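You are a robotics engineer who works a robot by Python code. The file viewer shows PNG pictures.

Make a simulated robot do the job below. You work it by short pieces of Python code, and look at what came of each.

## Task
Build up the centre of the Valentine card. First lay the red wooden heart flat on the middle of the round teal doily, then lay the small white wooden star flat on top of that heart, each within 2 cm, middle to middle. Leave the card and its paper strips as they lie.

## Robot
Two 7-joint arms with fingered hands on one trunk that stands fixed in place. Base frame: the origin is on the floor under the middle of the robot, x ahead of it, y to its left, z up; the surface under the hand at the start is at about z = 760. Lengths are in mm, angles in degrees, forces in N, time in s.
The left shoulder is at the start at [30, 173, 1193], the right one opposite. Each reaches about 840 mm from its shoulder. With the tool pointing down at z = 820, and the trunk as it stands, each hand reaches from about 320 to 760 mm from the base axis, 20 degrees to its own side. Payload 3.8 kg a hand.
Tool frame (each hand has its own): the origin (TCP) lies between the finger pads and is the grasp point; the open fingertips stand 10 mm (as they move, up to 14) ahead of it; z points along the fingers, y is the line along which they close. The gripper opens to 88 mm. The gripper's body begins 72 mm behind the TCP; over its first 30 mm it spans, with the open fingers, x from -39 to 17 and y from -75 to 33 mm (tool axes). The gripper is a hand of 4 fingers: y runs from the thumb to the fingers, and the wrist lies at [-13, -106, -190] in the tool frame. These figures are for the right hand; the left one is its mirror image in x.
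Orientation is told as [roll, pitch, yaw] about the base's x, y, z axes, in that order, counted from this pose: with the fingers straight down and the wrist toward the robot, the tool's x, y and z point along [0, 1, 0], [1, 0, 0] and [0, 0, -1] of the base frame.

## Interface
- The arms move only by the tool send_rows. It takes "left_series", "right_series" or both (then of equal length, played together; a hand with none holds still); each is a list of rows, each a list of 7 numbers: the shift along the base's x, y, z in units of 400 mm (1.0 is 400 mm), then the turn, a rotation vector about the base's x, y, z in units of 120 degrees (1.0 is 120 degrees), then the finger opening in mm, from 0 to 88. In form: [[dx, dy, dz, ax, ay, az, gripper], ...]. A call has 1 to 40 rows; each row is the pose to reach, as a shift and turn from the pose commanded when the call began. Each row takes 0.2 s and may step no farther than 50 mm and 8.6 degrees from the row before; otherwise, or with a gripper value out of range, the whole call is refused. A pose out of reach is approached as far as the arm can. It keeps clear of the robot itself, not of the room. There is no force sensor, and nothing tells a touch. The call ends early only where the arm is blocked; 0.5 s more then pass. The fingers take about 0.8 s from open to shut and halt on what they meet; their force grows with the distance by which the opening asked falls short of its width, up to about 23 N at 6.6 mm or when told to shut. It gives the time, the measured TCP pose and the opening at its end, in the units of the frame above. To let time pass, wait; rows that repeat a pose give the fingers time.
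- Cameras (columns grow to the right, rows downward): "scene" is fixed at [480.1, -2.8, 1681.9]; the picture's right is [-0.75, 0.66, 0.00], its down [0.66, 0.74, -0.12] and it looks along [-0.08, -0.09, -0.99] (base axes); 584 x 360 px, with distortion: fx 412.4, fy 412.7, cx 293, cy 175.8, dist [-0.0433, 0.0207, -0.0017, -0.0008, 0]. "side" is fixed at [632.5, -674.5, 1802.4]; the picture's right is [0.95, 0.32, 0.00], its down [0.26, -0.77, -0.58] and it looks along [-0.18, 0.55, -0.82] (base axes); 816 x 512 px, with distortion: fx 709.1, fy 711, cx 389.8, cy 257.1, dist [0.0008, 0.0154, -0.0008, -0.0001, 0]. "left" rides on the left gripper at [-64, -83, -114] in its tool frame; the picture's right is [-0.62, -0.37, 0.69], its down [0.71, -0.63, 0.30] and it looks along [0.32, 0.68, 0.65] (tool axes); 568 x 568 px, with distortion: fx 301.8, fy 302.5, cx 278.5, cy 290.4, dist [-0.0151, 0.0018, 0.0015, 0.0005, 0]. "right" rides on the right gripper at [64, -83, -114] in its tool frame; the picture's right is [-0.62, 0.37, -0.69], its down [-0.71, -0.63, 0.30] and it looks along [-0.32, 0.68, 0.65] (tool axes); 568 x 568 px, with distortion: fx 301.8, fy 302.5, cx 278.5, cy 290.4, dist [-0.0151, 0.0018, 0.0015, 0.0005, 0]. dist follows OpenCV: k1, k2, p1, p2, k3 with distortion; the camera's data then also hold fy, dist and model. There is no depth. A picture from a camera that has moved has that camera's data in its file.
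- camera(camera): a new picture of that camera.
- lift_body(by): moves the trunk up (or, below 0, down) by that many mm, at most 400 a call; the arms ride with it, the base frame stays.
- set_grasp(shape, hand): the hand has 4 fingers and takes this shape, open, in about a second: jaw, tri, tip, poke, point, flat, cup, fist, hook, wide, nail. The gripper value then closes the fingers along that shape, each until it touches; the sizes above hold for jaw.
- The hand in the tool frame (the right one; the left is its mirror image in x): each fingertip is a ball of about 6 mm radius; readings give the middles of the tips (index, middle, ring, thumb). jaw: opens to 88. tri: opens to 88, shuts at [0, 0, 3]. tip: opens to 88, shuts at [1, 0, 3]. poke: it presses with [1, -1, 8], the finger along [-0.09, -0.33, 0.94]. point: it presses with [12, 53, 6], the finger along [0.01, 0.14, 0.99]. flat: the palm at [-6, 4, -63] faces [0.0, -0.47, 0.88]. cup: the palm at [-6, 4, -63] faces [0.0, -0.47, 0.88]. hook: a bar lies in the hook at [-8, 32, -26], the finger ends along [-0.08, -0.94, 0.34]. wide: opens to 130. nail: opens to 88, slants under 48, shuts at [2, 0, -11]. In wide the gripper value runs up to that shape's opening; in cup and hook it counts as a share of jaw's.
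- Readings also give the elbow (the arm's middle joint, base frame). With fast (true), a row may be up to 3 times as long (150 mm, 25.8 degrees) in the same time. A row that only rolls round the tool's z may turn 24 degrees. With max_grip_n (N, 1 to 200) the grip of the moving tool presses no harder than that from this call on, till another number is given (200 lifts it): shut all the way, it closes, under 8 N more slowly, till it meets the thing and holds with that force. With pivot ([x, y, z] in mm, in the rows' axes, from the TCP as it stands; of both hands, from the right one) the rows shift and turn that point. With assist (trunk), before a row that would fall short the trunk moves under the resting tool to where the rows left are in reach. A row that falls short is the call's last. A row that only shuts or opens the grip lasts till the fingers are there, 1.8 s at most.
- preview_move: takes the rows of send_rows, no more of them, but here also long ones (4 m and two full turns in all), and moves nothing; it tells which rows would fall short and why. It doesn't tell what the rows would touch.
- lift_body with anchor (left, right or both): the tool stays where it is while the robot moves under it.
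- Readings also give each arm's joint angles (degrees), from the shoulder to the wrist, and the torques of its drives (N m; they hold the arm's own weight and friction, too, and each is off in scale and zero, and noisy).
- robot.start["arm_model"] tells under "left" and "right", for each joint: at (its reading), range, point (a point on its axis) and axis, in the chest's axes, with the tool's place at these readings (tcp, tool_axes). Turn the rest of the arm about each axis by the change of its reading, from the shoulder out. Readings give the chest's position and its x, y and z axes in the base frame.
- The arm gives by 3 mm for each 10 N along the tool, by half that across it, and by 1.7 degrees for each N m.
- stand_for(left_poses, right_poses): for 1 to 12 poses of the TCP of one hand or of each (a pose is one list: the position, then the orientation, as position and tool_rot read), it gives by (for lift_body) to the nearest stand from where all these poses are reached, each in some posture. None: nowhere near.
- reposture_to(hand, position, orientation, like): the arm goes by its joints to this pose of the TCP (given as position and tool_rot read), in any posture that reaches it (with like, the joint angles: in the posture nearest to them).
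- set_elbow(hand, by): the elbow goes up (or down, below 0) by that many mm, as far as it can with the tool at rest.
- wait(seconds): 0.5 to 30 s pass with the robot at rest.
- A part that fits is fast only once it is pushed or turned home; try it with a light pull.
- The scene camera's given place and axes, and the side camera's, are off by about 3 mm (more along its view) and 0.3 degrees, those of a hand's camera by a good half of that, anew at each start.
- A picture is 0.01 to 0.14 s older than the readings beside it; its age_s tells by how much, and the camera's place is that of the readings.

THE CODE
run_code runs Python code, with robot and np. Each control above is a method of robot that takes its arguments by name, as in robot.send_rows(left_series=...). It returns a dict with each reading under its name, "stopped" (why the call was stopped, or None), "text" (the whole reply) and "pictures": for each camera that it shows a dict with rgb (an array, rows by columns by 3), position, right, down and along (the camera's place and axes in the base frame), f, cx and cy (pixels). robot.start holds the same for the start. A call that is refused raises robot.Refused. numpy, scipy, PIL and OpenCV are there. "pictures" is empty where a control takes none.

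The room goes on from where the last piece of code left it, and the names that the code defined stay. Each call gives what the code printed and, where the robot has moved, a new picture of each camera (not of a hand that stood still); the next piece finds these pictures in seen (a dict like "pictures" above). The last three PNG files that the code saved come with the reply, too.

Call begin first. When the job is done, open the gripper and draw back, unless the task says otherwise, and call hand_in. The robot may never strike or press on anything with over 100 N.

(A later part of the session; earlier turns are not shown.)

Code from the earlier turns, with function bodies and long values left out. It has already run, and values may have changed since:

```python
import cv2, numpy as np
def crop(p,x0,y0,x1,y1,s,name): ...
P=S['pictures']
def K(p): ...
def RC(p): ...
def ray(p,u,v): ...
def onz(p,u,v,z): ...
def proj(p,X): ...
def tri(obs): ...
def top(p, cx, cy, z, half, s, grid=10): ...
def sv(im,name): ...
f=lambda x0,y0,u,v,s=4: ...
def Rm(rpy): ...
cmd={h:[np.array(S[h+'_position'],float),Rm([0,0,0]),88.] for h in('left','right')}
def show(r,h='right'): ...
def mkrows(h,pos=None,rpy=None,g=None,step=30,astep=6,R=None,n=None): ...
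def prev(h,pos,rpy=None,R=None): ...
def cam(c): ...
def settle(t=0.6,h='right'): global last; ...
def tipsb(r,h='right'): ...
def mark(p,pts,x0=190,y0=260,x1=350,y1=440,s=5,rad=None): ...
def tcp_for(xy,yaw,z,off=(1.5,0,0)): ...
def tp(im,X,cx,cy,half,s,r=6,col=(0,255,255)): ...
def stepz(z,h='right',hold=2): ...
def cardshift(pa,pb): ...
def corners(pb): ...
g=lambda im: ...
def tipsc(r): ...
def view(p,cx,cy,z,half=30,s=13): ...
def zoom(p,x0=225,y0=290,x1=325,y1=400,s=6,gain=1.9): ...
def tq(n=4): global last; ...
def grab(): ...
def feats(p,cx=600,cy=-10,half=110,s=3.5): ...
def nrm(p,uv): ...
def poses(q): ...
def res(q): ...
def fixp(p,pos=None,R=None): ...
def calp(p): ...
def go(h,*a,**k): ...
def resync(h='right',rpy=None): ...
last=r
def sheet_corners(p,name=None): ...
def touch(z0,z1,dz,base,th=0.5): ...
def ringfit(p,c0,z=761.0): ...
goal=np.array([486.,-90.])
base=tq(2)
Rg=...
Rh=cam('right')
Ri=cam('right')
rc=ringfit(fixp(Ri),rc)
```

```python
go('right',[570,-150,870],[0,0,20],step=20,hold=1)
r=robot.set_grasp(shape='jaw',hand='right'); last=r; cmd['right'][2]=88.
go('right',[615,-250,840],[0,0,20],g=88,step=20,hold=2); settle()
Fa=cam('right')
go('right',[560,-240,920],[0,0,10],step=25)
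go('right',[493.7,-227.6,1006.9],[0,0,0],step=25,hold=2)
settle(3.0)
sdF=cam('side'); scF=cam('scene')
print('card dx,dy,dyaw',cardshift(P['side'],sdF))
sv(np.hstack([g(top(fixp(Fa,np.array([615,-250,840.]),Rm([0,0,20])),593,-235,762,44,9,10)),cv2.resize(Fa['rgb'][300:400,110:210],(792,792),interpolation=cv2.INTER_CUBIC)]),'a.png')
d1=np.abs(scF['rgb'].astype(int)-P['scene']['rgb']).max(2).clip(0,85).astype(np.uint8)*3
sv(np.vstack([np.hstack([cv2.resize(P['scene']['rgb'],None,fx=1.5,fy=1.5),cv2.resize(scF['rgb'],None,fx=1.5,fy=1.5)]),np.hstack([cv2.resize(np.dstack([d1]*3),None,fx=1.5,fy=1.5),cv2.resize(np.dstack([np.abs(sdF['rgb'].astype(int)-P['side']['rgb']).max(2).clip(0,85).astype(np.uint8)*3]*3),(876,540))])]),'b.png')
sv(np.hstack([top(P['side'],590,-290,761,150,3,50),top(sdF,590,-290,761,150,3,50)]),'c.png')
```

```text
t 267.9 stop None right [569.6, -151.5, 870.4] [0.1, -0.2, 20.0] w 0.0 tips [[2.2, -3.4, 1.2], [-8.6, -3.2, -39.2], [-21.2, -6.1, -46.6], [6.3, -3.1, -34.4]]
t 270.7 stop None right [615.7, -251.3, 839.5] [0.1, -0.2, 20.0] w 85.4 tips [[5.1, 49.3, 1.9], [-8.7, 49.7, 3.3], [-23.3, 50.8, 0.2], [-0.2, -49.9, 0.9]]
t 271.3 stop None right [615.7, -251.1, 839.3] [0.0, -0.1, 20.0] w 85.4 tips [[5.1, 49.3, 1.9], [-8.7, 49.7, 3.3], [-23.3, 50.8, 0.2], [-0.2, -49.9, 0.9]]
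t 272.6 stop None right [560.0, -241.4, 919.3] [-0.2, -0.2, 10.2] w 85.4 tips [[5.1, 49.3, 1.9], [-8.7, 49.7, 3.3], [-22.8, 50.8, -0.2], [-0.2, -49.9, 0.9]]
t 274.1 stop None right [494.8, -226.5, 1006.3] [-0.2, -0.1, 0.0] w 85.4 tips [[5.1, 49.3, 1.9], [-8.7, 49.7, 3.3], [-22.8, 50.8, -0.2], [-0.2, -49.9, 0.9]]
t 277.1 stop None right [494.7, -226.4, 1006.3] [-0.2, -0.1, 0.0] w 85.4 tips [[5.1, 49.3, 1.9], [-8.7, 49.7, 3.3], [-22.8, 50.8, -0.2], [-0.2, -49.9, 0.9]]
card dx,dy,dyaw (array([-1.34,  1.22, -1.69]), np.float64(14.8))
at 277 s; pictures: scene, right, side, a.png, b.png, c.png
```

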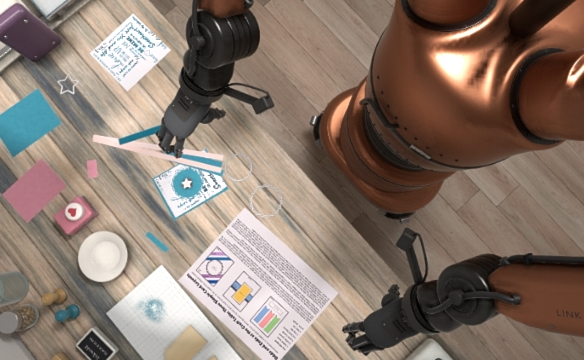

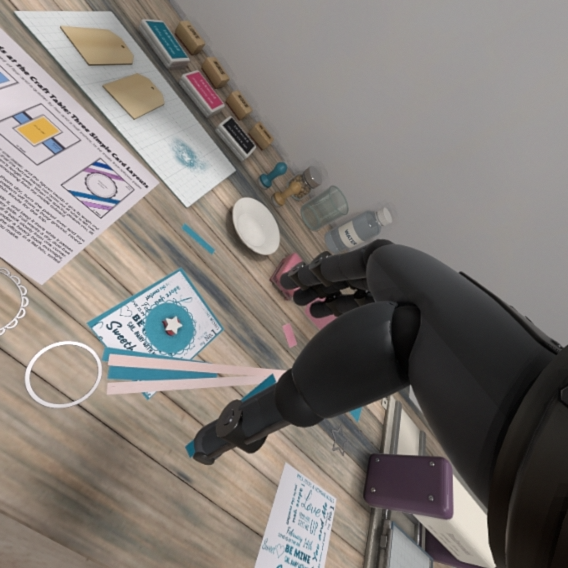

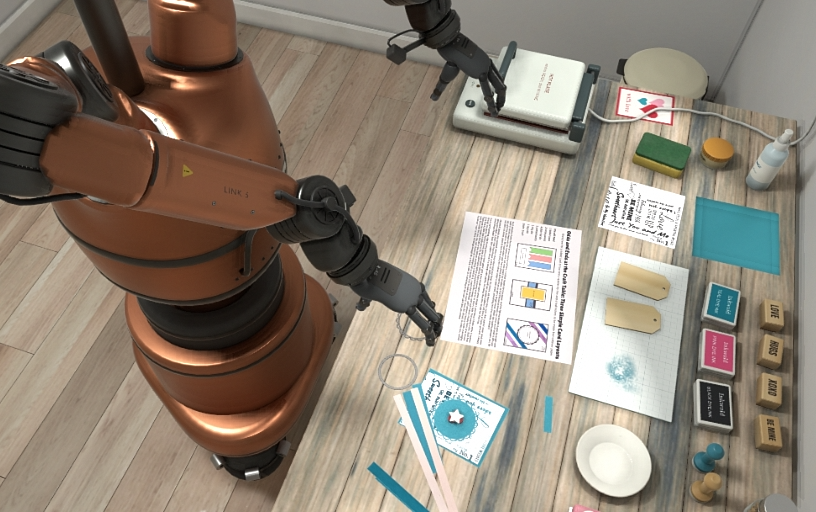

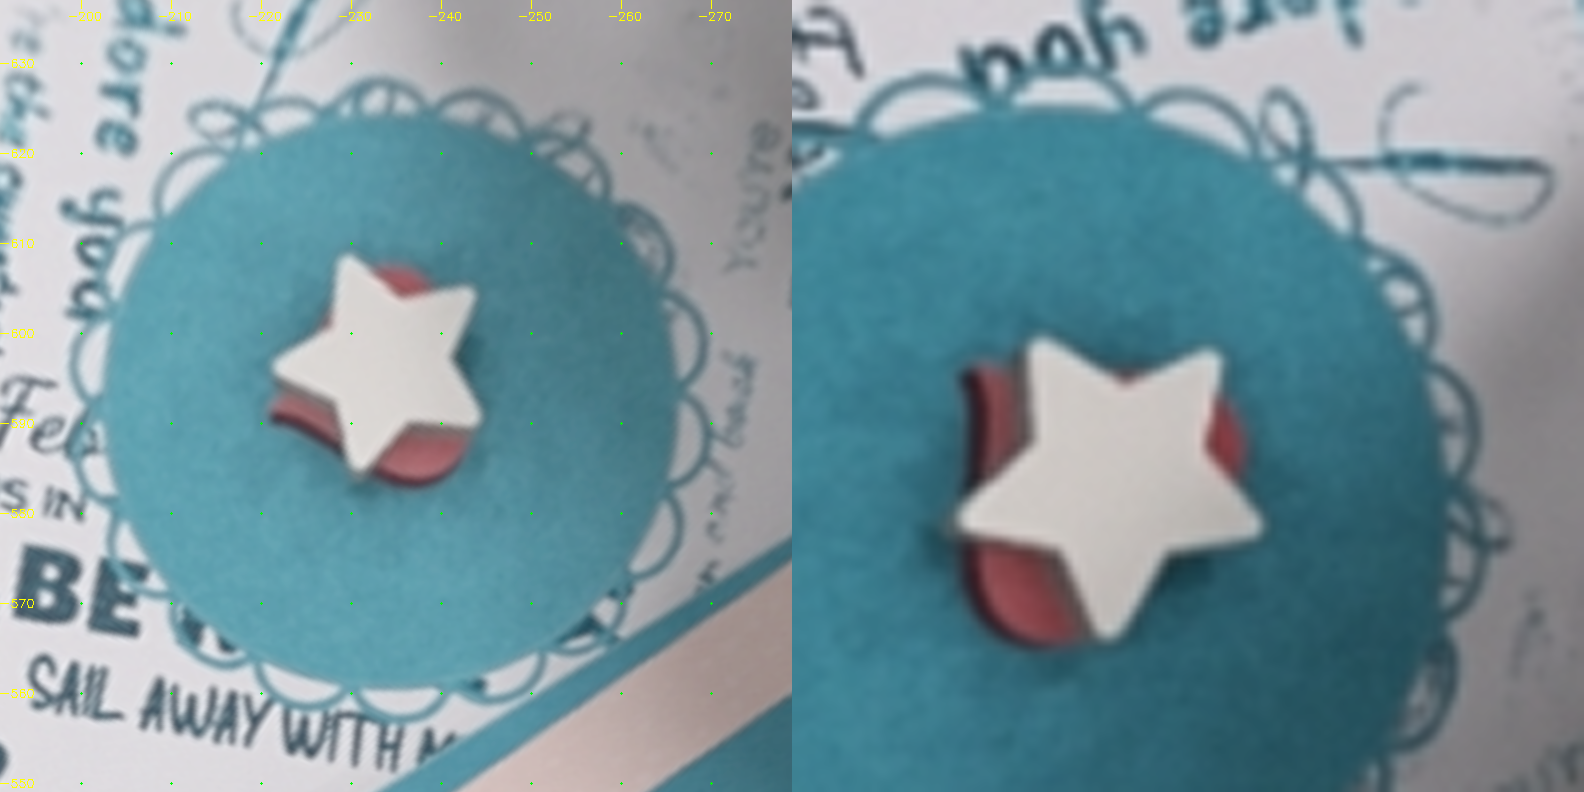

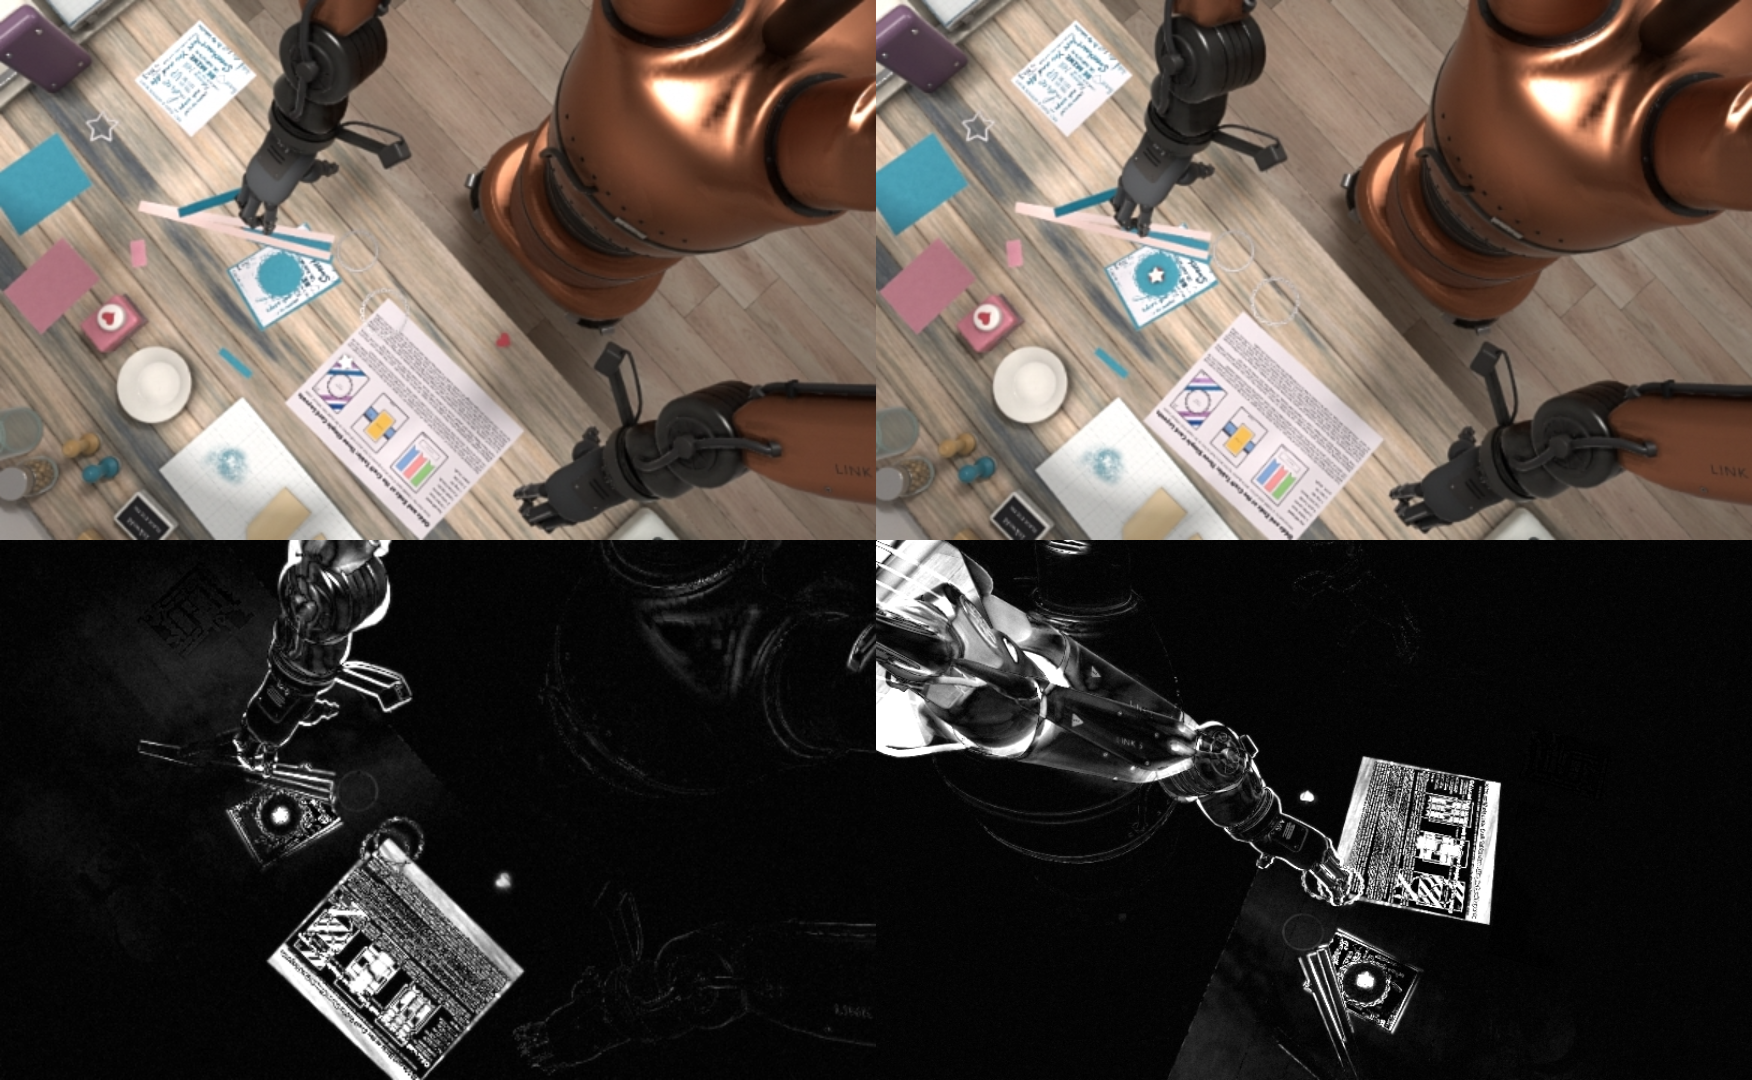

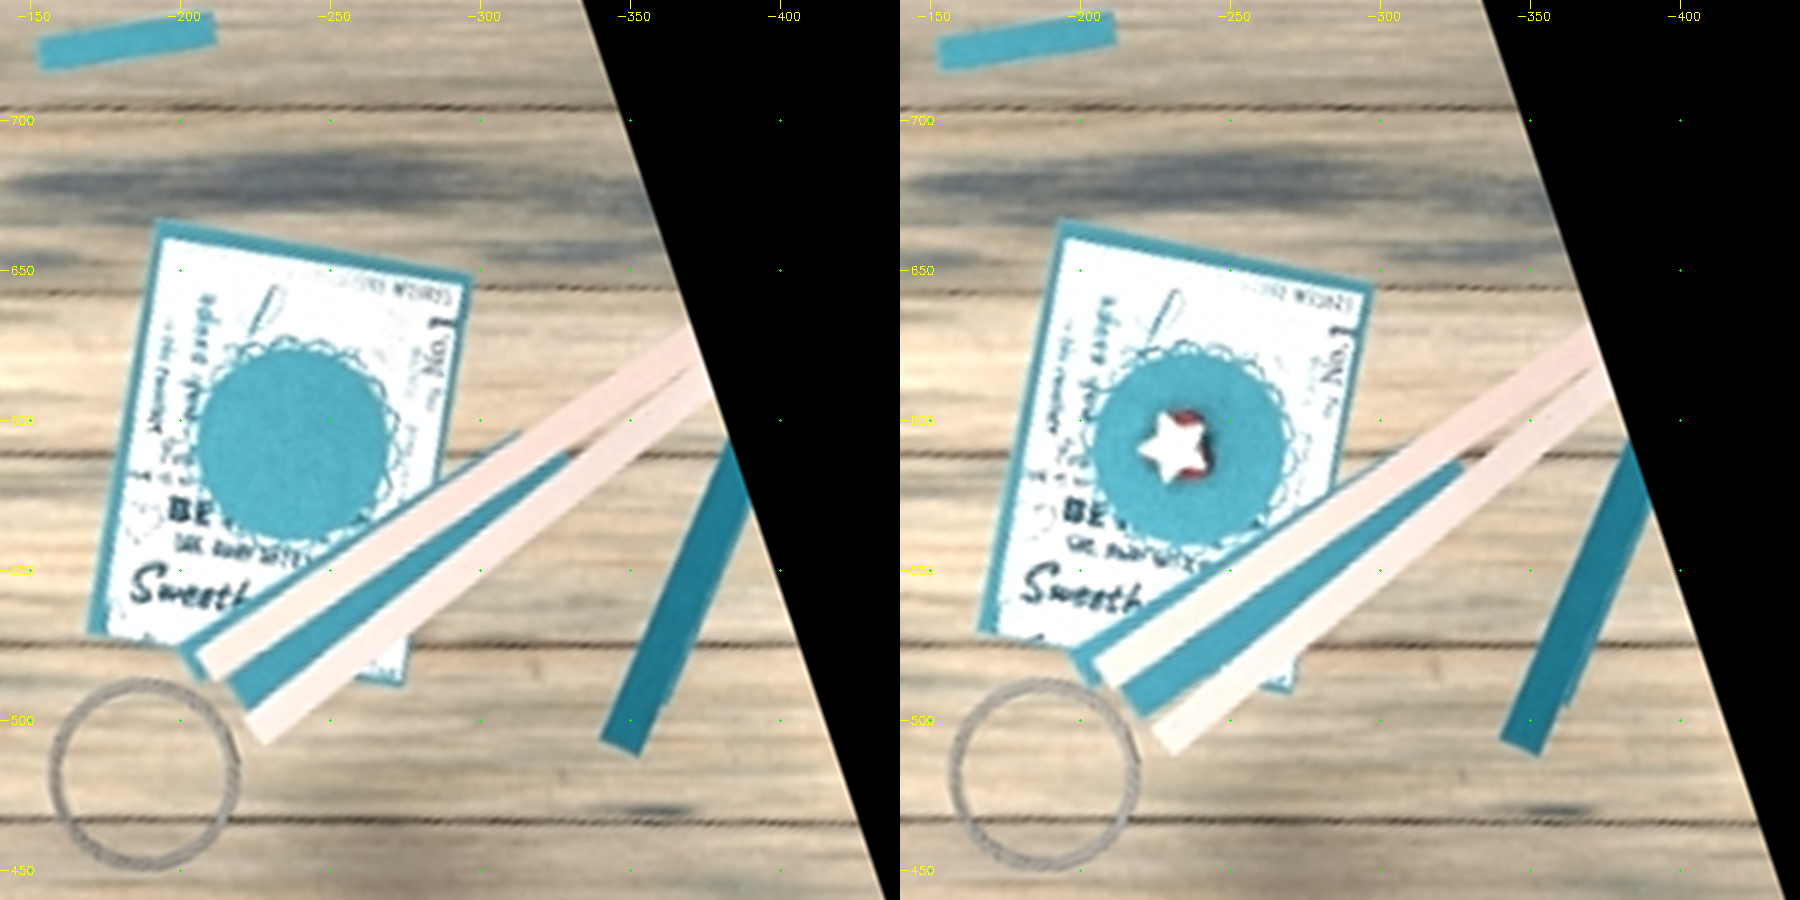

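Request:
hand_in()

```text
Handed in.
```

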